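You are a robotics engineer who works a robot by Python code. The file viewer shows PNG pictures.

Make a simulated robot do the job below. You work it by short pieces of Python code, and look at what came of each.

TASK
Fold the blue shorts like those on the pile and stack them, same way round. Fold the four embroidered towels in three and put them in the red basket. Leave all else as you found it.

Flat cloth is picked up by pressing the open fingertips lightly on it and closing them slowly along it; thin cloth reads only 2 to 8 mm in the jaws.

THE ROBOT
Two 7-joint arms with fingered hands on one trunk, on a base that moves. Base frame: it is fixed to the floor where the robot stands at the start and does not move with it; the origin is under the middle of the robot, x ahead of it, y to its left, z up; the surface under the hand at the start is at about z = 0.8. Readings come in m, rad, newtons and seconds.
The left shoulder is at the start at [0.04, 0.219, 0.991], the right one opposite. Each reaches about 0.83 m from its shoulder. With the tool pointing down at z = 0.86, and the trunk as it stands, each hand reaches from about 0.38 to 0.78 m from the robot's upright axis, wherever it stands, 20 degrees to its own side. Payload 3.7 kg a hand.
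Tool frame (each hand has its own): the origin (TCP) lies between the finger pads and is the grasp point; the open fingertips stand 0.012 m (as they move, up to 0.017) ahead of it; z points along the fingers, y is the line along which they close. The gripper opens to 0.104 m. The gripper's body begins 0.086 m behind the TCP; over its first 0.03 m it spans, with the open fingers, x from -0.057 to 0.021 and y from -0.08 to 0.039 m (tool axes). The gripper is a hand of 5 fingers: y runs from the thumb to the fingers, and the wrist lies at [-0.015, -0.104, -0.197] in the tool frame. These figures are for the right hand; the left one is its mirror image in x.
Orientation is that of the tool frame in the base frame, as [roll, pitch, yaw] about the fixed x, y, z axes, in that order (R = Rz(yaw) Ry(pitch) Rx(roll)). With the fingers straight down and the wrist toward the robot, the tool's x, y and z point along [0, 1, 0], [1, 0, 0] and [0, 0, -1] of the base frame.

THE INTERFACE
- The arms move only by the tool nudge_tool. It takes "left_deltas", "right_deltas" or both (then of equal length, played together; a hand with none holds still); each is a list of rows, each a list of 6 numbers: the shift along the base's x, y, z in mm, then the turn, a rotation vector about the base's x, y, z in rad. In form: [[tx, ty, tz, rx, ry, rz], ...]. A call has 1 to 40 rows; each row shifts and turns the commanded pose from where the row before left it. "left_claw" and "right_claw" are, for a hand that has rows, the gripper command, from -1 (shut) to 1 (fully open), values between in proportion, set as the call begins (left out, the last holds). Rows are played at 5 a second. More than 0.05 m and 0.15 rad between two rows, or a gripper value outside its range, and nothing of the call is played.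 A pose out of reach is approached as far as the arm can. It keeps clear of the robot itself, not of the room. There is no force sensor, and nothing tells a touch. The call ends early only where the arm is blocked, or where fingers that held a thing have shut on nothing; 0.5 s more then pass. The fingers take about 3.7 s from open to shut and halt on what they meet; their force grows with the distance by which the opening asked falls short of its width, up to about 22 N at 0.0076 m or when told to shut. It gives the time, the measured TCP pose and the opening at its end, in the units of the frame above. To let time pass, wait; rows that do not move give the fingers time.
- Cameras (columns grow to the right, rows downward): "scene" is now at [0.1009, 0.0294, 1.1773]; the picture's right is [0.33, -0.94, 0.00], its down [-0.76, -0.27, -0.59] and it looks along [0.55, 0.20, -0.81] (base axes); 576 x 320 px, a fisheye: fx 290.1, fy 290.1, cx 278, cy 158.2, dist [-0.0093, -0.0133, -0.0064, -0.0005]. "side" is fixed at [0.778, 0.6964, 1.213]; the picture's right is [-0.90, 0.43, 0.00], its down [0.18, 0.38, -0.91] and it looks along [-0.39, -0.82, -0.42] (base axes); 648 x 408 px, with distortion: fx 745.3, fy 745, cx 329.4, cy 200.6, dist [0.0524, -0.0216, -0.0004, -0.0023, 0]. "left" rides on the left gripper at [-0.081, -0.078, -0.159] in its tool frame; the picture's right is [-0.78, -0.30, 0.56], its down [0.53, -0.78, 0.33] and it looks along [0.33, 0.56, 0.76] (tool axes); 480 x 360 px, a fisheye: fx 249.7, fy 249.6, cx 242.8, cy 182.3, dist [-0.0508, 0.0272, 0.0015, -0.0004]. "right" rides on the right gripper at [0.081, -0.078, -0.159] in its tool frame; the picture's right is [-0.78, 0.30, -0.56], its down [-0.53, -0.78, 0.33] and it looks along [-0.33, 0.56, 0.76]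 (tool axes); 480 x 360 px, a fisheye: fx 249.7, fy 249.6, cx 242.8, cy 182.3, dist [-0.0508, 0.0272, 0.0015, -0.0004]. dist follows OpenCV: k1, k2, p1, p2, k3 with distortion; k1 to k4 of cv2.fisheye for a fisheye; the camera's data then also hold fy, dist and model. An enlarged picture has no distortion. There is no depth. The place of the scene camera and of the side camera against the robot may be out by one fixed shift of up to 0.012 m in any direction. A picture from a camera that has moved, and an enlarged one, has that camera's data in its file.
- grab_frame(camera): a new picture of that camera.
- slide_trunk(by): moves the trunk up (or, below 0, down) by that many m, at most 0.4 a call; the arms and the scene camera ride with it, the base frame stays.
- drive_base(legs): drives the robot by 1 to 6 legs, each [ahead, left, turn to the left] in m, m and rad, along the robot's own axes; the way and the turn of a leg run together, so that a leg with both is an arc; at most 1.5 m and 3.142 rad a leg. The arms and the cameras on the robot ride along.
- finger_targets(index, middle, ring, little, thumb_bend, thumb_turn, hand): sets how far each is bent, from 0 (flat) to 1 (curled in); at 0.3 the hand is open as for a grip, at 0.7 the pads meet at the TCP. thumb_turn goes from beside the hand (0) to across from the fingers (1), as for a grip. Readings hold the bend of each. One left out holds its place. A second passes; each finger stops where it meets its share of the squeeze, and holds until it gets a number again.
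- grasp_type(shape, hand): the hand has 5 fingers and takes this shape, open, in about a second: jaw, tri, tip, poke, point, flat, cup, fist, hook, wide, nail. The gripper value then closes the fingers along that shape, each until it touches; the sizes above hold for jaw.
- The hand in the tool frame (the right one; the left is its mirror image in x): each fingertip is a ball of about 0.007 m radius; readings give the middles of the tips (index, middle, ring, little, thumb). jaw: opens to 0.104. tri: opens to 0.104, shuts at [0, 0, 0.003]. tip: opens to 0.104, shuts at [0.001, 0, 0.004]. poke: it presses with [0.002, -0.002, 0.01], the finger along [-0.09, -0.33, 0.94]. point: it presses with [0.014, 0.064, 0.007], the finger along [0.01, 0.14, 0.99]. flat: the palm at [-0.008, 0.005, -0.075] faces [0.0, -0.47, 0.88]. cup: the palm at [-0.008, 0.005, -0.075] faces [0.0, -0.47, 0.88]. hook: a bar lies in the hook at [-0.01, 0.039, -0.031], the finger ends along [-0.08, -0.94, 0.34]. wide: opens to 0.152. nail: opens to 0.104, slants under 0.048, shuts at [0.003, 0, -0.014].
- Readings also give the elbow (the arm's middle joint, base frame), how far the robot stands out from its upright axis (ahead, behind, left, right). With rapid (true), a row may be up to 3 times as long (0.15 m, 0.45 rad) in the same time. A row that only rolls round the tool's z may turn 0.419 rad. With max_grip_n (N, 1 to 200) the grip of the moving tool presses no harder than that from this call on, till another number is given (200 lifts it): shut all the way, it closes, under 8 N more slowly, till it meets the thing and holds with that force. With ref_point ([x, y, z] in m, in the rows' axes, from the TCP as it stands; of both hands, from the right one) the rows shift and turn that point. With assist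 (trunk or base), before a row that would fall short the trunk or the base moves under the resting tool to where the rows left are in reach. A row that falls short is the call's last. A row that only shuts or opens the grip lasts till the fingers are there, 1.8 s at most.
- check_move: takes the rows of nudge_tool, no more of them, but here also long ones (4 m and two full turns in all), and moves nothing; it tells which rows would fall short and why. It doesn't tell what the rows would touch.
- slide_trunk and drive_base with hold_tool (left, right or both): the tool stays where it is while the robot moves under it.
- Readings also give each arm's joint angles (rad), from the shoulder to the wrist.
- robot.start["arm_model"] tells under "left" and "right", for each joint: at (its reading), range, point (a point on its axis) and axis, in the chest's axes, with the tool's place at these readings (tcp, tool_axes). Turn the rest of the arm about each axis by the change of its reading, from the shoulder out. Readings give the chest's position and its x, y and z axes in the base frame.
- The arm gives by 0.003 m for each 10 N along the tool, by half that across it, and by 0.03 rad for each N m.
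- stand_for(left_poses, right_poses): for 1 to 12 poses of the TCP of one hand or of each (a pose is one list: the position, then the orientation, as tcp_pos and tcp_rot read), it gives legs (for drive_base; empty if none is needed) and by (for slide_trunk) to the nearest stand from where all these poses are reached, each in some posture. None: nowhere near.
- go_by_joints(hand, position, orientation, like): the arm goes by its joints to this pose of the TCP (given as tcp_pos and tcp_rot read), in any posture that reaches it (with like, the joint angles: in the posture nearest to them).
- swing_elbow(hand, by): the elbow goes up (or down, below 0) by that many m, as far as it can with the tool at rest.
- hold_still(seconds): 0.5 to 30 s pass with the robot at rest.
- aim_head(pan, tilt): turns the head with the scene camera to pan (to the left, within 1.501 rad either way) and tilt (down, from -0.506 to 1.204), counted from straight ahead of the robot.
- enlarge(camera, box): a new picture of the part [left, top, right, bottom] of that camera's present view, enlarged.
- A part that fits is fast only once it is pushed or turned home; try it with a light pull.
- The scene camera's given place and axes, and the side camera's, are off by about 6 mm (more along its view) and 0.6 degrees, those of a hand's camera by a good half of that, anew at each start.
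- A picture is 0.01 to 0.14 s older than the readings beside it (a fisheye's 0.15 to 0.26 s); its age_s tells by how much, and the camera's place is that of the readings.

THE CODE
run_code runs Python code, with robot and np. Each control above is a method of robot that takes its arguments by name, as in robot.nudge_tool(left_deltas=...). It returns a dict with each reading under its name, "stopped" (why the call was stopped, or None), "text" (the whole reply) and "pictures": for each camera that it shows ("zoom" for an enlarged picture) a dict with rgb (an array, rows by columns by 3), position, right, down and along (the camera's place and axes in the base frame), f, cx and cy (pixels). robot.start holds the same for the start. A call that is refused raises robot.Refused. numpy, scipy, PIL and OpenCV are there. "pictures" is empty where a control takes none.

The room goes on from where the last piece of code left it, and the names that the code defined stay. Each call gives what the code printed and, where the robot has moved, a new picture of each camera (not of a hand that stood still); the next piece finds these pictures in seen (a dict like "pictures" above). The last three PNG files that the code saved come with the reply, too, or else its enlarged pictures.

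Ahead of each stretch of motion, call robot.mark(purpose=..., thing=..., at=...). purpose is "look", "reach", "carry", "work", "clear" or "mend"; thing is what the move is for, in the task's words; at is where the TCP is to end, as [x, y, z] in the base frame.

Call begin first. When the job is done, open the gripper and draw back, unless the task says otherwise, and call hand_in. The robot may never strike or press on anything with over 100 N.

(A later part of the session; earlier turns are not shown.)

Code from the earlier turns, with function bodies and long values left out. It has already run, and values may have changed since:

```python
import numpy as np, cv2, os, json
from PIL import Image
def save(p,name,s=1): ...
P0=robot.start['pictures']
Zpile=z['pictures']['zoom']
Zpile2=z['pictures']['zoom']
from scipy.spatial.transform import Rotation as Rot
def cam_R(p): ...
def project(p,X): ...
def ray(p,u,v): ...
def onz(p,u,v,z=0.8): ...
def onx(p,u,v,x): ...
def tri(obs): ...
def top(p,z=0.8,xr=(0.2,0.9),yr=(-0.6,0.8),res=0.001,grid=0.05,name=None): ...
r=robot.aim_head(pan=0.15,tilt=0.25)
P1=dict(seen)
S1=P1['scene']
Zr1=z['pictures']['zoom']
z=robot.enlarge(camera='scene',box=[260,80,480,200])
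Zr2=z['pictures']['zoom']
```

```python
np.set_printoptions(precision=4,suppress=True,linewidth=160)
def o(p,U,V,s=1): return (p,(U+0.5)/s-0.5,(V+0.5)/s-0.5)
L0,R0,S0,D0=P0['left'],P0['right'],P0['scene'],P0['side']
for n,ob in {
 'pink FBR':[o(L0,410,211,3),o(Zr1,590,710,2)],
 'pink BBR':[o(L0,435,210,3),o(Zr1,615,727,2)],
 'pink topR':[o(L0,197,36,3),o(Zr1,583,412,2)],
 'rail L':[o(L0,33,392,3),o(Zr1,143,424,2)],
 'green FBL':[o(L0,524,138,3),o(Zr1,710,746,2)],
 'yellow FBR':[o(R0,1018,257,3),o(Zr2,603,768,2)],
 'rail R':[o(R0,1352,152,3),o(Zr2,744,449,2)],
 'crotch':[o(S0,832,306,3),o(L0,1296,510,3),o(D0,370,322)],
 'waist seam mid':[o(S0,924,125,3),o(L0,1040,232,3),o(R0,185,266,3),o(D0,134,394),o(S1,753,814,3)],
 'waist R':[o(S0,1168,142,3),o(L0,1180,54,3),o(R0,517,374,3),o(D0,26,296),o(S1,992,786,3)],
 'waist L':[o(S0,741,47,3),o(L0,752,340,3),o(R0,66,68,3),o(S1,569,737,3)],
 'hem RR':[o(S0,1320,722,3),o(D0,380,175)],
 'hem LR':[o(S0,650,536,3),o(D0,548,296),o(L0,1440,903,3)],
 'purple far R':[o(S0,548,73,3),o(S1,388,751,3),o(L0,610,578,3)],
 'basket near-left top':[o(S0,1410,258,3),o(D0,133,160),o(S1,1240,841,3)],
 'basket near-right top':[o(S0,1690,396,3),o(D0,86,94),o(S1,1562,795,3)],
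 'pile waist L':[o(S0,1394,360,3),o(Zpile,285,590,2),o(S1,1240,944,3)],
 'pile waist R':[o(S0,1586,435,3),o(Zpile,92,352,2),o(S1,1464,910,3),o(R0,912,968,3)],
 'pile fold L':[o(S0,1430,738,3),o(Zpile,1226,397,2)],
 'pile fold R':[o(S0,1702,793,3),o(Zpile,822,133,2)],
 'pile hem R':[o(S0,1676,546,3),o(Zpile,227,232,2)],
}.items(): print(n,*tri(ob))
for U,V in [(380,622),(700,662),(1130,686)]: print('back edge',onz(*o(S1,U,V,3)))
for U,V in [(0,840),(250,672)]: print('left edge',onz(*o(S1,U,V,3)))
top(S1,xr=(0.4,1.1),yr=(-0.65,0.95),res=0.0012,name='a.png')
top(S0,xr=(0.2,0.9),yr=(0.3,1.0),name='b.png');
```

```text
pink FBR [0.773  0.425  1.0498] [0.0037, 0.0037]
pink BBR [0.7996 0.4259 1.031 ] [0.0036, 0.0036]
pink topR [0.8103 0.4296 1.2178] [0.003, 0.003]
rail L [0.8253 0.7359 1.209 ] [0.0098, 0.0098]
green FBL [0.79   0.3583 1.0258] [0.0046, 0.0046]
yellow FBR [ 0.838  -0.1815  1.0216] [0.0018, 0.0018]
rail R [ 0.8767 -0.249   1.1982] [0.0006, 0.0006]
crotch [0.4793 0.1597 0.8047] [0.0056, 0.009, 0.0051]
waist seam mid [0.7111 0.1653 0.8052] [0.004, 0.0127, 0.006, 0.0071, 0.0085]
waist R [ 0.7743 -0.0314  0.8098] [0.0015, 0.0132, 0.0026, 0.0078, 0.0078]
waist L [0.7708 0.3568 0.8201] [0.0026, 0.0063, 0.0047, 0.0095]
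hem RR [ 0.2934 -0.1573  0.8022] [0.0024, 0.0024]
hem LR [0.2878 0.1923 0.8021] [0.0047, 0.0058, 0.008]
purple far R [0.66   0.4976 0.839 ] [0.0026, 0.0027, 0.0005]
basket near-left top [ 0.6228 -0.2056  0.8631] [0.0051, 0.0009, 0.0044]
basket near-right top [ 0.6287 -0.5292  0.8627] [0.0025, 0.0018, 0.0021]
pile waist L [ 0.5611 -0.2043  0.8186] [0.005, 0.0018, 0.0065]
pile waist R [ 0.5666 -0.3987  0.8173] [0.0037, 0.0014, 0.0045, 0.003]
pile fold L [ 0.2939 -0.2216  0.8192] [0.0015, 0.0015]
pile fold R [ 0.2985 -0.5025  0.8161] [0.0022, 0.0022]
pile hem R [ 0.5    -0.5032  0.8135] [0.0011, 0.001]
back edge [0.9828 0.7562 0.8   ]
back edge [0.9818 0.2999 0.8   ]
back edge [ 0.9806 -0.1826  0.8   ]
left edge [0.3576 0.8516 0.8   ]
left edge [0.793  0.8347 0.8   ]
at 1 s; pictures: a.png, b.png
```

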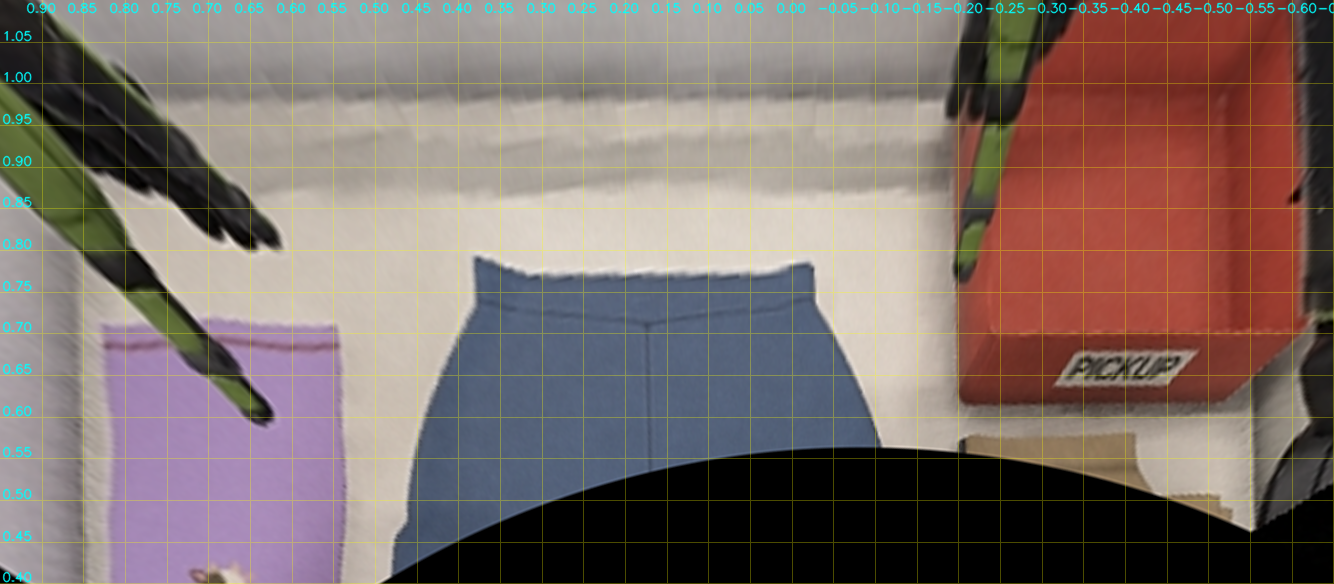

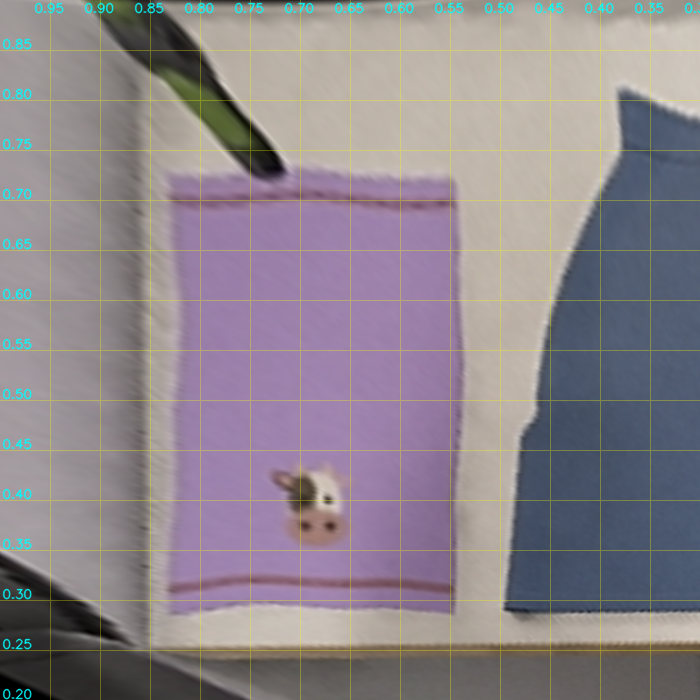

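```python
for U,V in [(460,545),(390,680),(325,805),(1310,815),(1288,955)]: print('floor line',onz(*o(S0,U,V,3),z=0))
for U,V in [(468,385),(478,665)]: print('floor line z',onz(*o(Zpile2,U,V,2),z=0))
for U,V in [(862,145),(1110,500)]: print('table right',onz(*o(Zpile2,U,V,2),z=0.8))
AM=robot.start['arm_model']
class Arm:
    def __init__(s,h):
        m=AM[h]; s.h=h; s.q0=np.array(m['at']); s.rng=np.array(m['range']); s.p=np.array(m['point']); a=np.array(m['axis']); s.a=a/np.linalg.norm(a,axis=1)[:,None]
        s.t=np.array(m['tcp']); U,_,Vt=np.linalg.svd(np.array(m['tool_axes']).T); s.R=U@Vt
        s.K=[np.array([[0,-a[2],a[1]],[a[2],0,-a[0]],[-a[1],a[0],0]]) for a in s.a]; s.K2=[k@k for k in s.K]
    def fk(s,q):
        R=np.eye(3); t=np.zeros(3); P=np.zeros((7,3)); A=np.zeros((7,3))
        for i in range(7):
            P[i]=R@s.p[i]+t; A[i]=R@s.a[i]; d=q[i]-s.q0[i]
            Ri=np.eye(3)+np.sin(d)*s.K[i]+(1-np.cos(d))*s.K2[i]
            t=R@(s.p[i]-Ri@s.p[i])+t; R=R@Ri
        return R@s.t+t,R@s.R,P,A
    def ik(s,p,R,q,it=60,pull=None,k=0.0):
        q=np.array(q,float)
        for n in range(it):
            x,Rx,P,A=s.fk(q); e=np.r_[p-x,0.25*Rot.from_matrix(R@Rx.T).as_rotvec()]
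            if np.linalg.norm(e)<3e-4 and (pull is None or n>15): break
            J=np.vstack([np.cross(A,x-P).T,0.25*A.T]); free=np.ones(7)
            for _ in range(3):
                Jf=J*free; Ji=Jf.T@np.linalg.inv(Jf@Jf.T+2e-4*np.eye(6)); dq=Ji@e
                if pull is not None and n<15: dq+=free*((np.eye(7)-Ji@Jf)@(k*(pull-q)))
                b=((q+dq<s.rng[:,0]+.03)&(dq<0))|((q+dq>s.rng[:,1]-.03)&(dq>0))
                if not (b&(free>0)).any(): break
                free[b]=0
            m=np.abs(dq).max()
            if m>0.3: dq*=0.3/m
            q=np.clip(q+dq,s.rng[:,0]+.03,s.rng[:,1]-.03)
        x,Rx,P,A=s.fk(q); e=np.r_[p-x,0.25*Rot.from_matrix(R@Rx.T).as_rotvec()]
        return q,np.linalg.norm(e)
ARM={h:Arm(h) for h in ('left','right')}
for h in ARM:
    x,R,P,A=ARM[h].fk(ARM[h].q0); print(h,x,'\n',P,'\n seg',np.linalg.norm(np.diff(P,axis=0),axis=1),'wrist in tool',(P[5]-x)@R,(P[6]-x)@R)
print(r['text'])
```

```text
floor line [0.5591 0.8629 0.    ]
floor line [0.2957 0.8441 0.    ]
floor line [0.0625 0.8397 0.    ]
floor line [ 0.5544 -0.5633  0.    ]
floor line [ 0.3343 -0.5658  0.    ]
floor line z [ 0.5497 -0.5621  0.    ]
floor line z [ 0.0644 -0.5667  0.    ]
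table right [ 0.6355 -0.5601  0.8   ]
table right [ 0.3125 -0.5628  0.8   ]
left [0.4681 0.3572 0.0111] 
 [[0.0383 0.1495 0.0008]
 [0.0383 0.218  0.0009]
 [0.076  0.3054 0.0026]
 [0.1777 0.503  0.0197]
 [0.2441 0.473  0.0819]
 [0.3624 0.3738 0.2076]
 [0.3958 0.3734 0.1639]] 
 seg [0.0685 0.0952 0.2229 0.0958 0.1991 0.055 ] wrist in tool [ 0.015  -0.1045 -0.1973] [ 0.015  -0.0714 -0.1534]
right [ 0.5945 -0.1267 -0.0085] 
 [[ 0.0383 -0.1518  0.0005]
 [ 0.0383 -0.2203  0.0004]
 [ 0.1229 -0.2622  0.0125]
 [ 0.3271 -0.3436  0.0497]
 [ 0.39   -0.287   0.0946]
 [ 0.4893 -0.1421  0.1883]
 [ 0.5225 -0.142   0.1445]] 
 seg [0.0685 0.0952 0.223  0.0958 0.1991 0.055 ] wrist in tool [-0.0151 -0.1045 -0.1972] [-0.015  -0.0714 -0.1533]
time_s: 1.5
left_tcp_pos: [0.4719, 0.3592, 0.9974]
left_tcp_rot: [3.14, 0.009, 1.564]
left_opening: 0.1036
left_shape: jaw
left_bend: [0.3, 0.3, 0.3, 0.3, 0.3, 0.97]
left_fingertips: [[-0.0061, 0.0575, 0.0032], [0.0113, 0.0589, 0.0041], [0.0281, 0.0593, 0.0002], [0.043, 0.057, -0.0193], [-0.0002, -0.059, 0.002]]
left_joint angles: [1.611, 1.162, -0.902, 1.782, 1.374, -1.707, 0.527]
left_elbow: [0.18, 0.5039, 1.0089]
right_tcp_pos: [0.5982, -0.1247, 0.979]
right_tcp_rot: [-3.14, -0.001, 1.565]
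right_opening: 0.1036
right_shape: jaw
right_bend: [0.3, 0.3, 0.3, 0.3, 0.3, 0.97]
right_fingertips: [[0.006, 0.0581, 0.0034], [-0.0108, 0.0587, 0.0044], [-0.0278, 0.0586, -0.0003], [-0.0427, 0.0578, -0.0193], [0.0002, -0.0588, 0.002]]
right_joint angles: [1.712, 0.456, -1.159, 1.384, -2.047, 1.644, -2.32]
right_elbow: [0.329, -0.342, 1.04]
trunk travel left (down, up): [-0.227, 0.244]
robot x, y, heading: [-0.0009, 0.0016, 0.002]
stands out: [0.67, 0.43, 0.58, 0.42]
chest position: [0.0016, 0.0011, 0.9899]
chest axes: [[1.0, 0.0, -0.0017], [0.0, 1.0, -0.0012], [0.0017, 0.0012, 1.0]]
head pan, tilt: [0.148, 0.251]
at 1 s; pictures: none, as the robot has not moved
```

```python
z=robot.enlarge(camera='side',box=[0,270,170,408]); save(z['pictures']['zoom'],'a.png',1.5)
z=robot.enlarge(camera='side',box=[130,110,230,210]); save(z['pictures']['zoom'],'b.png',1.5)
z=robot.enlarge(camera='side',box=[290,110,400,200]); save(z['pictures']['zoom'],'c.png',1.5)
c=robot.check_move(left_deltas=[[-130,100,-180,0,0,0],[0,-500,0,0,0,0]],right_deltas=[[120,100,-160,0,0,0.5],[0,200,0,0,0,0]])
print(c)
```

```text
{'stopped': None, 'text': 'left hand would fall short: row 2 (row 2: joint 4 at its end (1 is at the shoulder); short by 0.357 m and 0.0 rad; another posture of the arm reaches the last pose; with assist the robot looks for a place from which the rows are in reach)\nright hand would fall short: row 1, 2 (row 1: joint 7 at its end (1 is at the shoulder); short by 0.023 m and 0.052 rad; no clear posture reaches the last pose from here; it does with the base 0.2 m ahead and 0.0 to the left; with assist the robot looks for a place from which the rows are in reach)\nleft fingertips at the last pose, as now bent (base frame): [[0.398, -0.048, 0.817], [0.4, -0.031, 0.816], [0.401, -0.014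, 0.82], [0.398, 0.001, 0.838], [0.281, -0.041, 0.817]]\nright fingertips at the last pose, as now bent (base frame): [[0.765, 0.207, 0.817], [0.774, 0.193, 0.816], [0.782, 0.178, 0.82], [0.787, 0.164, 0.839], [0.665, 0.147, 0.818]]', 'left hand would fall short': 'row 2 (row 2: joint 4 at its end (1 is at the shoulder); short by 0.357 m and 0.0 rad; another posture of the arm reaches the last pose; with assist the robot looks for a place from which the rows are in reach)', 'right hand would fall short': 'row 1, 2 (row 1: joint 7 at its end (1 is at the shoulder); short by 0.023 m and 0.052 rad; no clear posture reaches the last pose from here; it does with the base 0.2 m ahead and 0.0 to the left; with assist the robot looks for a place from which the rows are in reach)', 'left fingertips at the last pose, as now bent (base frame)': [[0.398, -0.048, 0.817], [0.4, -0.031, 0.816], [0.401, -0.014, 0.82], [0.398, 0.001, 0.838], [0.281, -0.041, 0.817]], 'right fingertips at the last pose, as now bent (base frame)': [[0.765, 0.207, 0.817], [0.774, 0.193, 0.816], [0.782, 0.178, 0.82], [0.787, 0.164, 0.839], [0.665, 0.147, 0.818]], 'pictures': {}}
at 1 s; pictures: scene, side, a.png, b.png, c.png
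```

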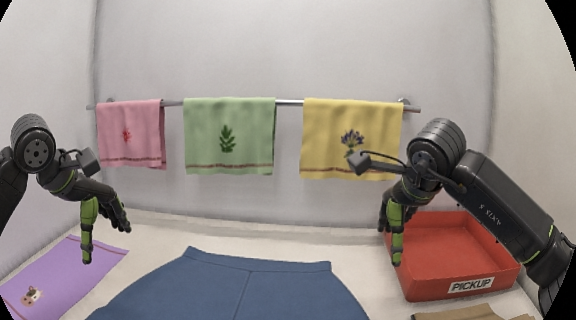

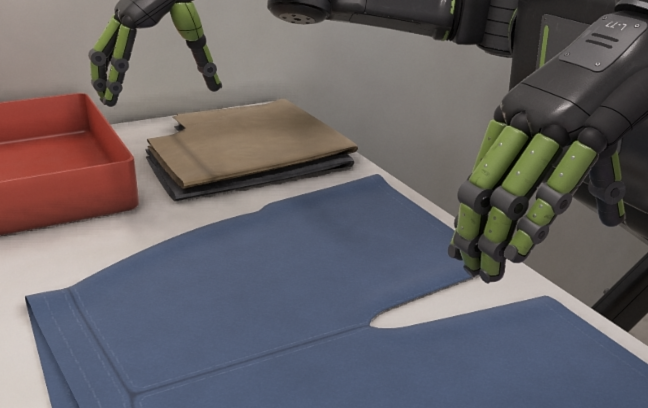

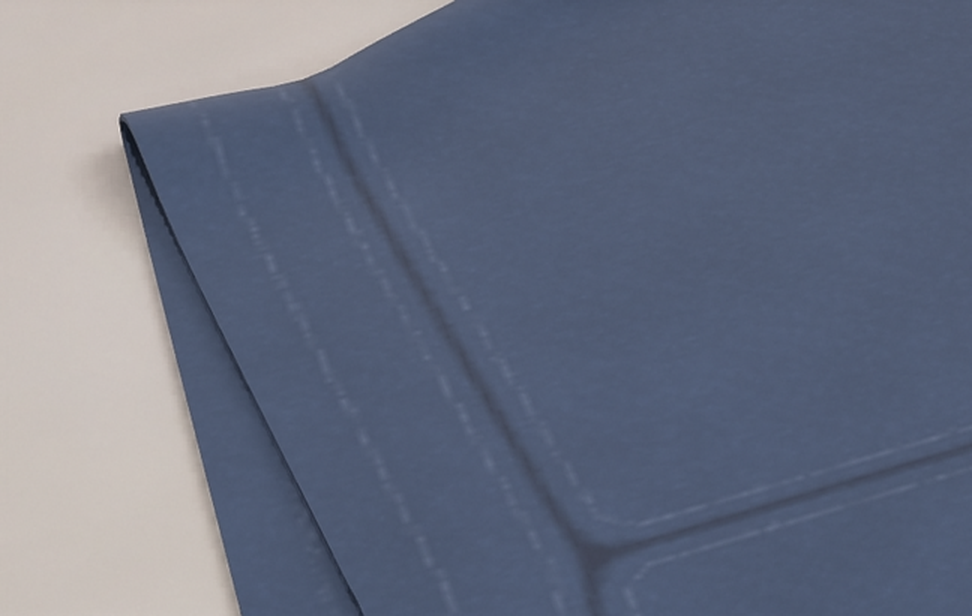

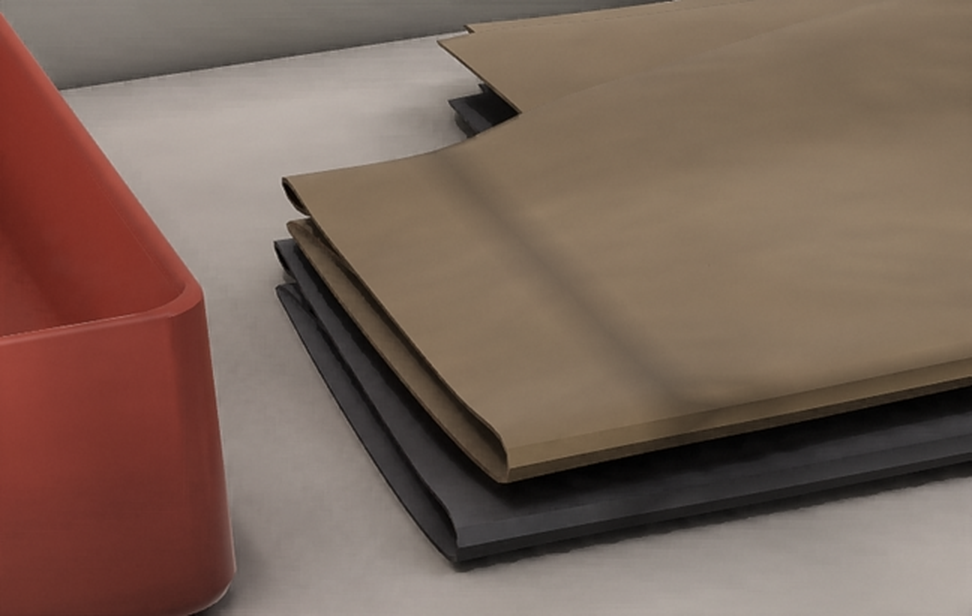

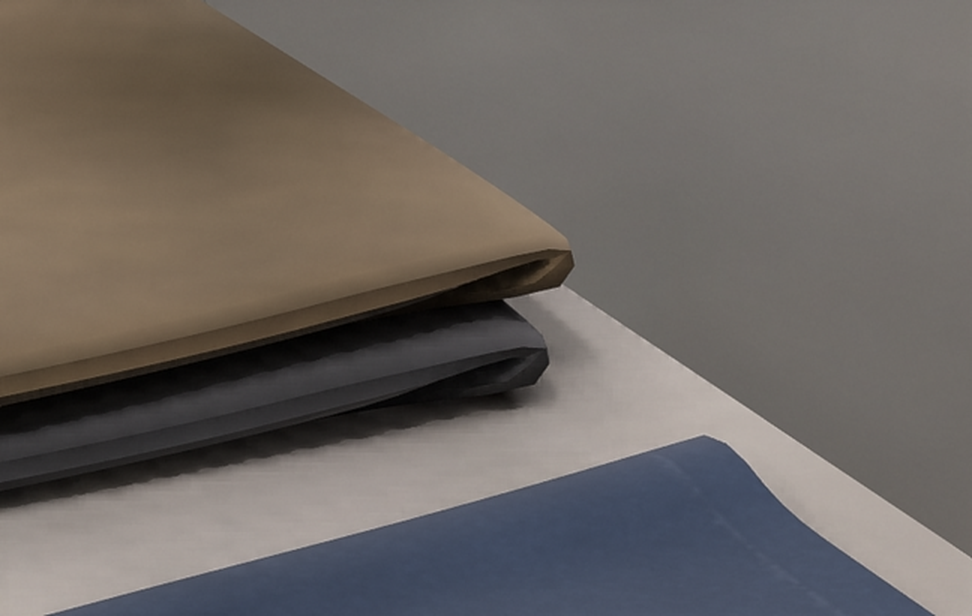

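```python
D=seen['side']; im=cv2.resize(D['rgb'],None,fx=2.5,fy=2.5,interpolation=cv2.INTER_CUBIC)
def line3(im,p,a,b,col,s,txt=None):
    uv=(project(p,np.linspace(a,b,20))+.5)*s-.5
    ok=(np.abs(uv)<5000).all(1)
    if ok.sum()>1: cv2.polylines(im,[uv[ok].astype(np.int32)],False,col,1,cv2.LINE_AA)
    if txt and ok[0]: cv2.putText(im,txt,tuple(uv[0].astype(int)),0,0.5,col,1,cv2.LINE_AA)
for x in (0,0.05,0.1,0.15,0.2): line3(im,D,[x,0,1.04],[x,0,0.4],(255,255,0),2.5,f'{x}')
for zz in (0.5,0.6,0.7,0.8,0.9,1.0): line3(im,D,[0.22,0,zz],[-0.1,0,zz],(0,255,255),2.5,f'{zz}')
im=np.clip((im/255.)**0.7*255,0,255).astype(np.uint8)
save(im,'a.png')
for zz in (0.1,0.2,0.3): print(zz,[onz(*o(Zpile2,U,V,2),z=zz) for U,V in [(170,405),(48,465),(325,590)]])
```

```text
0.1 [array([0.2588, 0.0836, 0.1   ]), array([0.0773, 0.2755, 0.1   ]), array([ 0.0755, -0.268 ,  0.1   ])]
0.2 [array([0.2441, 0.0786, 0.2   ]), array([0.0795, 0.2526, 0.2   ]), array([ 0.0779, -0.2404,  0.2   ])]
0.3 [array([0.2295, 0.0736, 0.3   ]), array([0.0817, 0.2298, 0.3   ]), array([ 0.0802, -0.2128,  0.3   ])]
at 1 s; pictures: a.png
```

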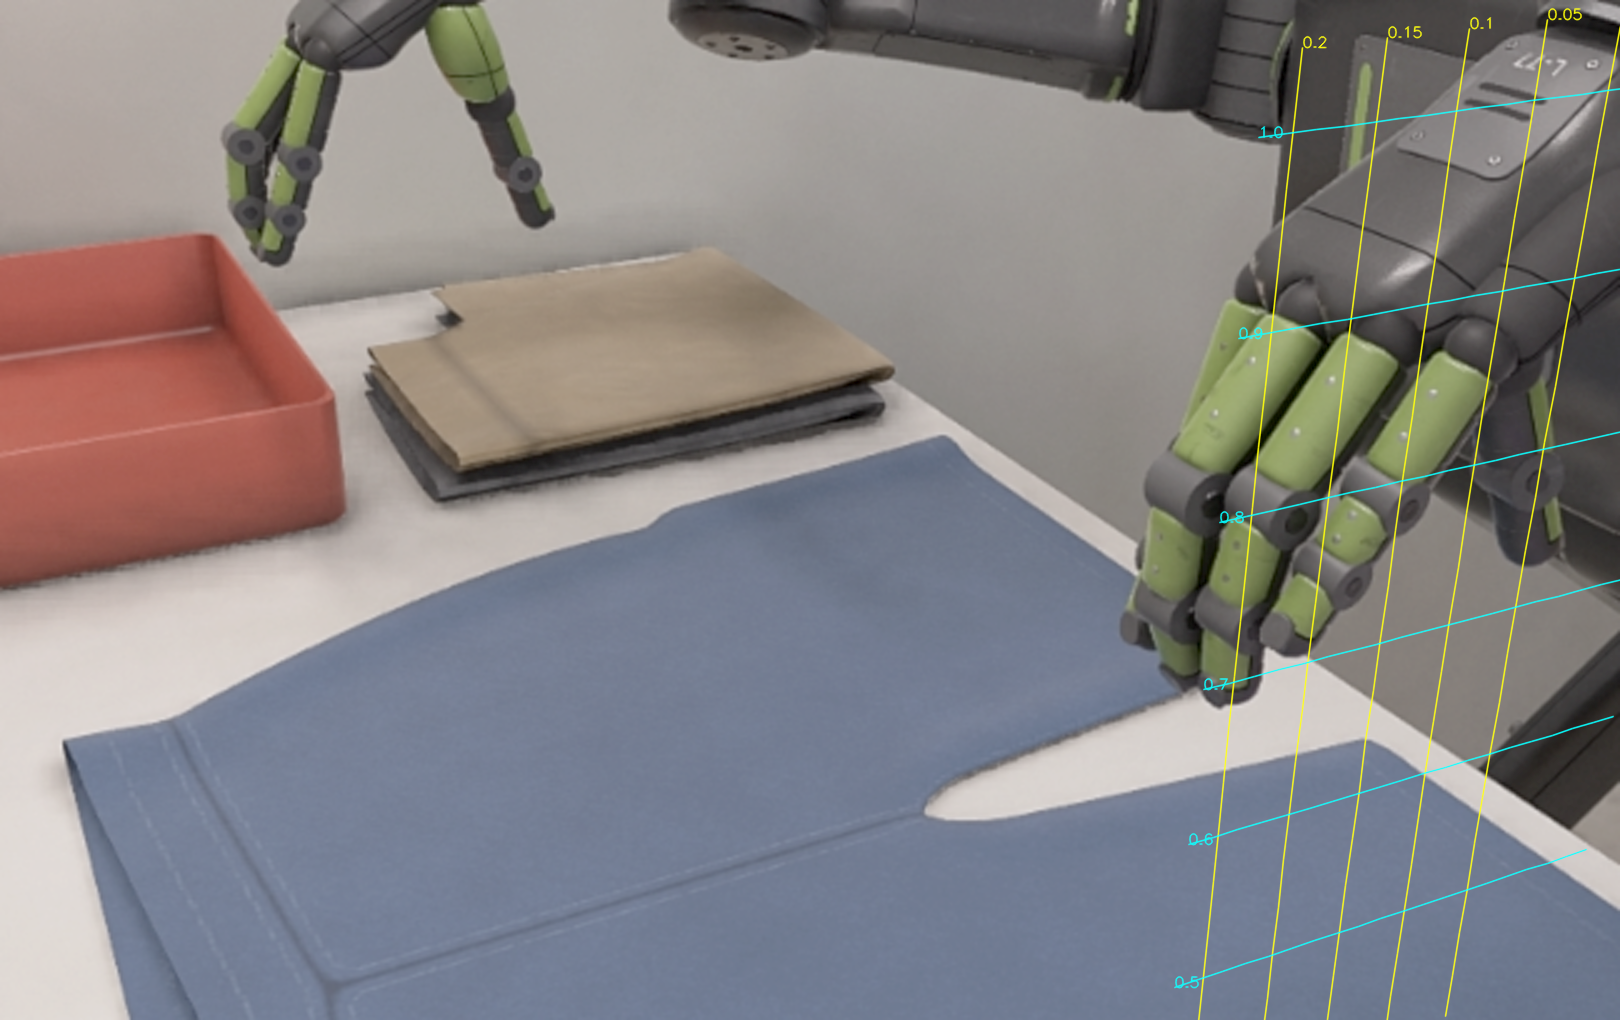

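```python
def Rz(a): return Rot.from_euler('z',a).as_matrix()
def Rd(az,lean=0,side=0):
    # az: azimuth of tool y (deg). lean>0: fingers point forward along tool y (wrist goes back/down). side>0: fingers point toward tool +x
    a=np.radians(az); y=np.array([np.cos(a),np.sin(a),0]); z=np.array([0,0,-1.]); R=np.stack([np.cross(y,z),y,z],1)
    return R@Rot.from_euler('x',-lean,degrees=True).as_matrix()@Rot.from_euler('y',side,degrees=True).as_matrix()
def to_chest(p,R,base):
    bx,by,th,tz=base; M=Rz(th).T
    return M@(np.array(p)-[bx,by,tz]),M@R
def caps(h,q,base):
    x,R,P,A=ARM[h].fk(q); sg=1 if h=='right' else -1
    T=lambda v:x+R@np.array([sg*v[0],v[1],v[2]])
    C=[(P[1],P[3],.06),(P[3],P[5],.05),(P[5]-A[5]*.03,P[5]+A[5]*.03,.05),(P[5],T([-.015,-.04,-.11]),.045),(T([-.017,-.03,-.11]),T([-.017,.02,-.07]),.04),(T([-.015,.02,-.07]),T([-.01,0,-.02]),.03),(T([.081,-.078,-.159]),T([.02,-.08,-.16]),.027)]
    bx,by,th,tz=base; M=Rz(th); b=np.array([bx,by,tz])
    return [(M@a+b,M@c+b,r_) for a,c,r_ in C]
tt=np.linspace(0,1,8)[:,None]
def pts(C): return np.vstack([a+(b-a)*tt for a,b,_ in C]),np.repeat([r_ for _,_,r_ in C],8)
def clear(h,q,base):
    p,r_=pts(caps(h,q,base))
    wall=min((0.85-p[:,1]-r_).min(),(p[:,1]+0.565-r_).min(),(0.97-p[:,0]-r_).min())
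    m=(p[:32,0]+r_[:32]>0.255); tab=(p[:32,2]-r_[:32]-0.8)[m].min() if m.any() else 1
    pc=(p-[base[0],base[1],base[3]])@Rz(base[2]); d=np.maximum(np.abs(pc-[0.01,0,-0.07])-[0.14,0.13,0.15],0)
    ch=(np.linalg.norm(d,axis=1)-r_)[6:].min()
    return wall,tab,ch
def arms_gap(ql,qr,base):
    a,ra=pts(caps('left',ql,base)); b,rb=pts(caps('right',qr,base))
    return (np.linalg.norm(a[:,None]-b[None],axis=2)-ra[:,None]-rb[None]).min()
QN=np.array([1.3,0.8,-0.9,1.5,1.2,-1.3,0.4])
def margin(h,q): return np.minimum(q-ARM[h].rng[:,0],ARM[h].rng[:,1]-q)
def sol(h,p,R,base,q=None,k=0.3):
    pc,Rc=to_chest(p,R,base)
    return ARM[h].ik(pc,Rc,QN if q is None else q,pull=QN,k=k)
# flipped right wrist equivalent
qr=ARM['right'].q0.copy(); qf=qr+[0,0,0,0,np.pi,0,np.pi]; qf[5]*=-1
print(ARM['right'].fk(qf)[0],ARM['right'].fk(qr)[0],qf)
def ev(base,L,Rr,lab=''):
    ql,el=sol('left',*L,base); q2,er=sol('right',*Rr,base)
    print(lab,np.round(base,2),'err %.3f %.3f'%(el,er),'gap %.3f'%arms_gap(ql,q2,base),'L',np.round(ql,1),np.round(clear('left',ql,base),2),'R',np.round(q2,1),np.round(clear('right',q2,base),2))
    return ql,q2
for az in (90,70):
  for base in [(0.05,0.25,0.45,1.07),(0.08,0.3,0.35,1.07),(0.1,0.35,0.2,1.07),(0.1,0.2,0.45,1.07)]:
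    ev(base,([0.33,0.46,0.81],Rd(-az)),([0.72,0.36,0.81],Rd(az)),f'start{az}')
  for base in [(0.05,-0.1,0.45,1.07),(0.08,-0.1,0.35,1.07),(0.1,-0.1,0.2,1.07),(0.05,-0.1,0.2,1.07)]:
    ev(base,([0.33,-0.11,0.82],Rd(-az,-15)),([0.72,-0.02,0.82],Rd(az,15)),f'end{az}')
```

```text
[ 0.5944 -0.1268 -0.0085] [ 0.5945 -0.1267 -0.0085] [ 1.7113  0.4561 -1.1582  1.3879  1.0948 -1.6441  0.8252]
start90 [0.05 0.25 0.45 1.07] err 0.000 0.000 gap 0.275 L [ 1.   0.7 -1.   2.   1.7 -1.5 -0.9] [0.07 0.08 0.13] R [ 1.2  0.4 -0.8  0.7  1.5 -1.3 -1. ] [0.17 0.08 0.16]
start90 [0.08 0.3  0.35 1.07] err 0.000 0.000 gap 0.267 L [ 0.9  0.8 -1.1  2.2  1.6 -1.3 -0.6] [0.01 0.08 0.07] R [ 1.2  0.4 -0.9  0.9  1.5 -1.3 -0.9] [0.17 0.08 0.17]
start90 [0.1  0.35 0.2  1.07] err 0.161 0.000 gap 0.168 L [ 0.7  0.2 -0.6  1.5  1.4 -2.  -0.8] [ 0.13 -0.01  0.09] R [ 1.2  0.3 -0.9  0.9  1.5 -1.4 -1. ] [0.17 0.08 0.16]
start90 [0.1  0.2  0.45 1.07] err 0.000 0.000 gap 0.277 L [ 0.9  0.9 -0.9  2.1  1.8 -1.5 -1. ] [0.09 0.08 0.14] R [ 1.2  0.4 -0.9  0.9  1.4 -1.2 -0.8] [0.16 0.08 0.16]
end90 [ 0.05 -0.1   0.45  1.07] err 0.000 0.000 gap 0.087 L [ 1.2 -0.  -1.4  1.9  1.4 -1.5 -0.2] [0.38 0.09 0.01] R [ 1.1  0.5 -0.7  0.9  1.6 -1.3 -1.1] [0.17 0.07 0.18]
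end90 [ 0.08 -0.1   0.35  1.07] err 0.000 0.000 gap 0.098 L [ 1.2  0.1 -1.4  2.   1.3 -1.5 -0. ] [ 0.38  0.09 -0.01] R [ 1.1  0.4 -0.7  0.9  1.6 -1.3 -1.1] [0.17 0.07 0.17]
end90 [ 0.1  -0.1   0.2   1.07] err 0.000 0.000 gap 0.097 L [ 1.2  0.2 -1.4  2.2  1.3 -1.5  0.2] [ 0.38  0.09 -0.03] R [ 1.1  0.2 -0.8  0.8  1.6 -1.3 -1.1] [0.17 0.07 0.14]
end90 [ 0.05 -0.1   0.2   1.07] err 0.000 0.010 gap 0.077 L [ 1.2  0.2 -1.4  2.   1.3 -1.5  0. ] [0.38 0.09 0.02] R [ 1.4  0.  -0.7  0.2  1.6 -1.3 -1.5] [0.19 0.07 0.12]
start70 [0.05 0.25 0.45 1.07] err 0.000 0.000 gap 0.242 L [ 1.   0.8 -1.1  2.1  1.5 -1.3 -0.5] [0.05 0.08 0.1 ] R [ 1.2  0.5 -1.   1.   1.3 -1.1 -0.5] [0.19 0.08 0.18]
start70 [0.08 0.3  0.35 1.07] err 0.146 0.000 gap 0.173 L [ 0.7  0.2 -0.5  1.5  1.3 -2.  -0.8] [ 0.16 -0.02  0.09] R [ 1.1  0.5 -1.   1.2  1.3 -1.2 -0.4] [0.19 0.08 0.18]
start70 [0.1  0.35 0.2  1.07] err 0.188 0.000 gap 0.147 L [ 0.7  0.1 -0.5  1.5  1.2 -2.  -0.6] [ 0.15 -0.02  0.07] R [ 1.2  0.5 -1.   1.2  1.4 -1.2 -0.5] [0.19 0.08 0.17]
start70 [0.1  0.2  0.45 1.07] err 0.000 0.000 gap 0.242 L [ 0.9  1.  -1.   2.2  1.6 -1.2 -0.7] [0.08 0.08 0.11] R [ 1.2  0.5 -1.   1.2  1.2 -1.1 -0.2] [0.19 0.08 0.18]
end70 [ 0.05 -0.1   0.45  1.07] err 0.000 0.000 gap 0.110 L [ 1.2 -0.  -1.4  1.9  1.2 -1.4  0.2] [ 0.39  0.09 -0.01] R [ 1.   0.7 -0.8  1.2  1.5 -0.9 -0.6] [0.15 0.07 0.2 ]
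end70 [ 0.08 -0.1   0.35  1.07] err 0.000 0.000 gap 0.120 L [ 1.2  0.1 -1.4  2.1  1.2 -1.5  0.4] [ 0.39  0.09 -0.03] R [ 1.   0.6 -0.9  1.3  1.4 -0.9 -0.5] [0.14 0.07 0.19]
end70 [ 0.1  -0.1   0.2   1.07] err 0.000 0.000 gap 0.128 L [ 1.2  0.2 -1.4  2.3  1.1 -1.5  0.6] [ 0.39  0.09 -0.03] R [ 1.1  0.4 -0.9  1.2  1.4 -1.  -0.5] [0.14 0.07 0.16]
end70 [ 0.05 -0.1   0.2   1.07] err 0.000 0.000 gap 0.097 L [ 1.2  0.2 -1.4  2.1  1.2 -1.5  0.4] [0.39 0.09 0.01] R [ 1.2  0.2 -0.8  0.8  1.4 -1.  -0.8] [0.19 0.07 0.14]
at 1 s; pictures: none, as the robot has not moved
```

```python
from scipy.spatial.transform import Slerp
from scipy.interpolate import PchipInterpolator
ST=dict(r); CMD={}
def upd(res):
    global ST
    ST={**ST,**{k:v for k,v in res.items() if k!='pictures'}}
    if res.get('stopped'): print('STOPPED:',res['stopped'])
    return res
def pose(h): return np.array(ST[h+'_tcp_pos'],float),Rot.from_euler('xyz',ST[h+'_tcp_rot']).as_matrix()
def base(): 
    b=ST['robot x, y, heading']; c=ST['chest position']; return (c[0],c[1],b[2],c[2])
def qof(h): return np.array(ST[h+'_joint angles'],float)
def sync():
    for h in ('left','right'): CMD[h]=pose(h)
def eul(R): return [float(v) for v in Rot.from_matrix(R).as_euler('xyz')]
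def show():
    print('t',ST['time_s'],'base',np.round(base(),3),'out',ST['stands out'])
    for h in ('left','right'):
        p,R=pose(h); print(h,p,'cmd-d',np.round((p-CMD[h][0])*1000,1) if h in CMD else '','az %.0f'%np.degrees(np.arctan2(R[1,1],R[0,1])),'z',np.round(R[:,2],2),'open',ST[h+'_opening'],'q',np.round(qof(h),2),'elb',ST[h+'_elbow'],'clr',np.round(clear(h,qof(h),base()),3))
def to_now(p,R,b):
    # pose that, with the base as it is now, stands to the chest as (p,R) does with base b
    pc,Rc=to_chest(p,R,b); n=base(); M=Rz(n[2]); return M@pc+[n[0],n[1],n[3]],M@Rc
def curve(start,wps,smooth=True):
    P=np.array([start[0]]+[np.array(w[0],float) for w in wps]); Rs=Rot.from_matrix(np.array([start[1]]+[w[1] for w in wps]))
    return P,Rs
def plan(L=None,R=None,v=30,w=0.1,n=None,ease=True,starts=None):
    W={h:x for h,x in (('left',L),('right',R)) if x is not None}
    K=max(len(x) for x in W.values()); assert all(len(x)==K for x in W.values())
    C={h:curve((starts or CMD)[h],x) for h,x in W.items()}
    seg=np.zeros(K)
    for P,Rs in C.values():
        seg=np.maximum(seg,np.maximum(np.linalg.norm(np.diff(P,axis=0),axis=1)*1000/v,(Rs[1:]*Rs[:-1].inv()).magnitude()/w))
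    T=np.r_[0,np.cumsum(np.maximum(seg,1e-3))]
    N=n or max(1,int(np.ceil(T[-1]*(1.2 if ease else 1))))
    u=np.linspace(0,1,N+1)
    if ease and N>3:
        sp=np.minimum(1,np.minimum(np.arange(N)+1,N-np.arange(N))/3.0); u=np.r_[0,np.cumsum(sp)]/sp.sum()
    t=np.clip(u*T[-1],0,T[-1]); out={}
    for h,(P,Rs) in C.items():
        out[h]=(PchipInterpolator(T,P)(t) if K>1 else P[0]+(P[1]-P[0])*(t/T[-1])[:,None],Slerp(T,Rs)(t))
    return out
def rows(tr): 
    P,Rs=tr; return np.hstack([np.diff(P,axis=0)*1000,(Rs[1:]*Rs[:-1].inv()).as_rotvec()])
def check(pl,b=None):
    a={}
    for h,(P,Rs) in pl.items():
        if b is not None:
            z_=[to_now(p,R,b) for p,R in zip(P,Rs.as_matrix())]; P=np.array([pose(h)[0]]+[x[0] for x in z_]); Rs=Rot.from_matrix(np.array([pose(h)[1]]+[x[1] for x in z_]))
        if len(P)>41: i=np.unique(np.r_[0,np.round(np.linspace(1,len(P)-1,40)).astype(int)]); P=P[i]; Rs=Rs[i]
        a[h+'_deltas']=rows((P,Rs)).tolist()
    c=robot.check_move(**a); t='\n'.join(l for l in c['text'].split('\n') if 'fingertips' not in l); return t
def sim(pl,b=None,q0=None,k=0.0):
    b=b or base(); Q={}; 
    for h,(P,Rs) in pl.items():
        q=qof(h) if q0 is None else q0[h]; Q[h]=[]; E=[]; Cl=[]
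        for p,R in zip(P,Rs.as_matrix()):
            q,e=ARM[h].ik(*to_chest(p,R,b),q,pull=QN if k else None,k=k); Q[h].append(q); E.append(e); Cl.append(clear(h,q,b))
        print(' sim',h,'maxerr %.3f'%max(E),'minclr(wall,tab,chest)',np.round(np.min(Cl,0),3),'margin %.2f'%min(margin(h,q).min() for q in Q[h]),'qend',np.round(q,2))
    if len(Q)==2: print(' gap %.3f'%min(arms_gap(a,c,b) for a,c in zip(Q['left'],Q['right'])))
    return {h:Q[h][-1] for h in Q}
def claw(op): return float(np.clip(2*op/0.104-1,-1,1))
def play(pl,lc=None,rc=None,**kw):
    RW={h:rows(tr) for h,tr in pl.items()}; N=len(next(iter(RW.values())))
    for i in range(0,N,40):
        a={h+'_deltas':x[i:i+40].tolist() for h,x in RW.items()}
        if i==0:
            if lc is not None: a['left_claw']=claw(lc)
            if rc is not None: a['right_claw']=claw(rc)
        res=upd(robot.nudge_tool(**a,**kw)); j=min(i+40,N)
        for h,(P,Rs) in pl.items(): CMD[h]=(P[j].copy(),Rs[j].as_matrix())
        ex=[l for l in res['text'].split('\n') if not any(l.startswith(k) for k in ('time_s','left_','right_','trunk travel','robot x','stands out','chest','head pan'))]
        if ex: print('MSG',ex)
        if res.get('stopped') or any(np.linalg.norm(pose(h)[0]-CMD[h][0])>0.02 for h in pl):
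            show(); sync(); raise RuntimeError('move ended short')
    return res
def go(L=None,R=None,lc=None,rc=None,v=30,w=0.1,n=None,ease=True,**kw): return play(plan(L,R,v,w,n,ease),lc,rc,**kw)
def drive_to(x,y,th,**kw):
    b=ST['robot x, y, heading']; d=np.array([x-b[0],y-b[1],0]); dth=th-b[2]
    l=Rz(b[2]+dth/2).T@d
    if abs(dth)>1e-3: l=l*(dth/2)/np.sin(dth/2)
    res=upd(robot.drive_base(legs=[[float(l[0]),float(l[1]),float(dth)]],**kw)); sync(); return res
sync()
B1=(0.05,0.22,0.45,1.07)
robot.mark(purpose='reach',thing='blue shorts',at=[0.72,0.36,0.9])
upd(robot.slide_trunk(by=0.08)); sync(); show()
p,R=to_now([0.70,0.35,0.98],Rd(90),B1); ql,_=sol('right',p,R,base()); print(p,ql)
try:
    res=upd(robot.go_by_joints(hand='right',position=p.tolist(),orientation=eul(R),like=ql.tolist())); sync(); print(res['text'][:300])
except robot.Refused as e: print('refused',e)
show()
```

```text
t 3.0 base [0.002 0.001 0.002 1.068] out [0.67, 0.4, 0.58, 0.42]
left [0.472  0.3598 1.0766] cmd-d [0. 0. 0.] az -0 z [ 0.   -0.01 -1.  ] open 0.1036 q [ 1.62  1.17 -0.92  1.78  1.38 -1.7   0.52] elb [0.1789, 0.5042, 1.0881] clr [0.285 0.293 0.268]
right [ 0.5984 -0.1247  1.0576] cmd-d [0. 0. 0.] az -0 z [-0.  0. -1.] open 0.1036 q [ 1.71  0.46 -1.16  1.39 -2.04  1.64 -2.32] elb [0.329, -0.3421, 1.1188] clr [0.163 0.237 0.178]
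[ 0.6445 -0.1632  0.9783] [ 1.5211  0.3522 -0.8477  0.7404  1.461  -1.5421 -0.7811]
time_s: 9.7
left_tcp_pos: [0.4715, 0.3593, 1.078]
left_tcp_rot: [3.14, 0.009, 1.564]
left_opening: 0.1036
left_shape: jaw
left_bend: [0.3, 0.3, 0.3, 0.3, 0.3, 0.97]
left_fingertips: [[-0.0061, 0.0575, 0.0032], [0.0113, 0.0589, 0.0041], [0.0281, 0.0593, 0.0002], [0.043, 0.057, -0.0193], [-0.0002, -0.
t 9.7 base [0.002 0.001 0.002 1.069] out [0.72, 0.4, 0.58, 0.38]
left [0.4715 0.3593 1.078 ] cmd-d [0. 0. 0.] az -0 z [ 0.   -0.01 -1.  ] open 0.1036 q [ 1.61  1.16 -0.9   1.78  1.38 -1.71  0.53] elb [0.1789, 0.5042, 1.0881] clr [0.286 0.266 0.267]
right [ 0.6443 -0.1632  0.9786] cmd-d [0. 0. 0.] az 64 z [ 0. -0. -1.] open 0.1036 q [ 1.51  0.35 -0.8   0.76  1.42 -1.56 -0.78] elb [0.3441, -0.3131, 1.065] clr [0.192 0.205 0.166]
at 10 s; pictures: scene, right, left, side
```

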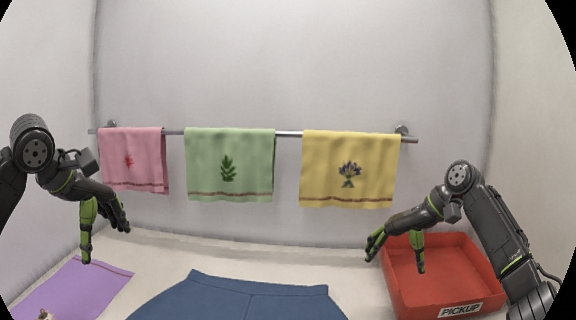

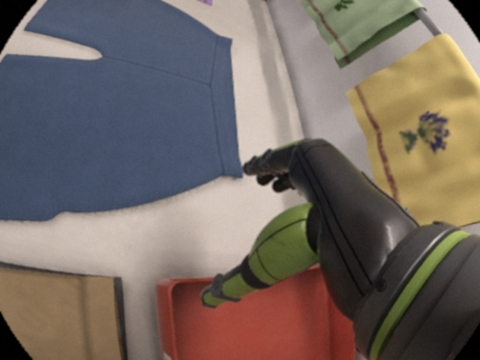

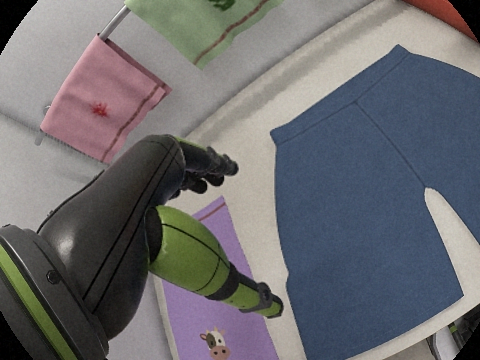

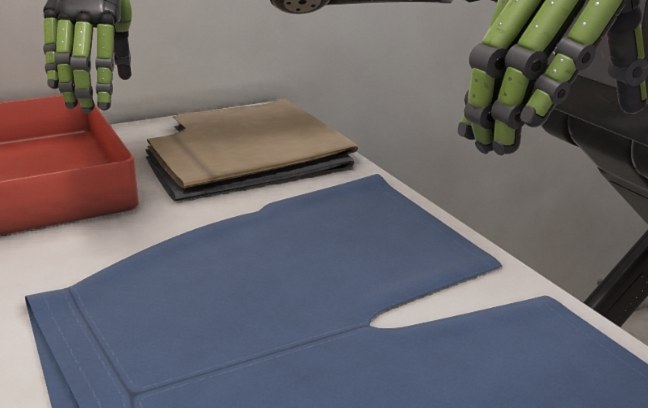

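```python
P2=dict(seen)
B2=(0.04,-0.13,0.45,1.07)
Ln=to_now([0.325,0.46,0.93],Rd(-90),B1); print(Ln[0])
mid=((CMD['left'][0]+Ln[0])/2+[0.02,0,0],Rd(-58))
pl=plan(L=[mid,Ln],v=35,w=0.13); print(len(pl['left'][0]),check(pl)); qq=sim(pl); sim(pl,k=0.1)
def chain(*pls):
    out={}
    for h in pls[0]:
        out[h]=(np.vstack([pls[0][h][0]]+[p[h][0][1:] for p in pls[1:]]),Rot.concatenate([pls[0][h][1]]+[p[h][1][1:] for p in pls[1:]]))
    return out
def chk_wp(L=None,R=None):
    # L,R: lists of (p,R,base)
    a={}
    for h,W in (('left',L),('right',R)):
        if W is None: continue
        z_=[pose(h)]+[to_now(p,R_,b) for p,R_,b in W]
        a[h+'_deltas']=rows((np.array([x[0] for x in z_]),Rot.from_matrix(np.array([x[1] for x in z_])))).tolist()
    c=robot.check_move(**a); return '\n'.join(l for l in c['text'].split('\n') if 'fingertips' not in l)
n=base()
for B2 in [(0.04,-0.13,0.45,1.07),(0.05,-0.1,0.45,1.07),(0.05,-0.05,0.35,1.07)]:
  print(B2,chk_wp(L=[(*mid,n),([0.325,0.46,0.93],Rd(-90),B1),([0.325,0.46,0.81],Rd(-90),B1),([0.325,0.36,0.98],Rd(-90),B1),([0.325,-0.11,0.82],Rd(-90,-20),B2)],
       R=[(*pose('right'),n),(*pose('right'),n),([0.725,0.35,0.81],Rd(90),B1),([0.725,0.33,0.92],Rd(90),B1),([0.725,-0.02,0.82],Rd(90,20),B2)]))
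top(P2['left'],z=0.803,name='a.png'); top(P2['right'],z=0.803,name='b.png'); top(P2['side'],z=0.803,name='c.png');
```

```text
[0.3542 0.0982 0.9294]
20 every row is in reach
 sim left maxerr 0.000 minclr(wall,tab,chest) [0.284 0.144 0.151] margin 0.30 qend [ 1.25  0.72 -0.97  1.94  1.97 -1.57 -0.79]
 sim left maxerr 0.000 minclr(wall,tab,chest) [0.288 0.111 0.151] margin 0.27 qend [ 1.13  0.64 -0.8   1.94  1.89 -1.7  -0.74]
(0.04, -0.13, 0.45, 1.07) every row is in reach
(0.05, -0.1, 0.45, 1.07) every row is in reach
(0.05, -0.05, 0.35, 1.07) every row is in reach
at 10 s; pictures: scene, side, a.png, b.png, c.png
```

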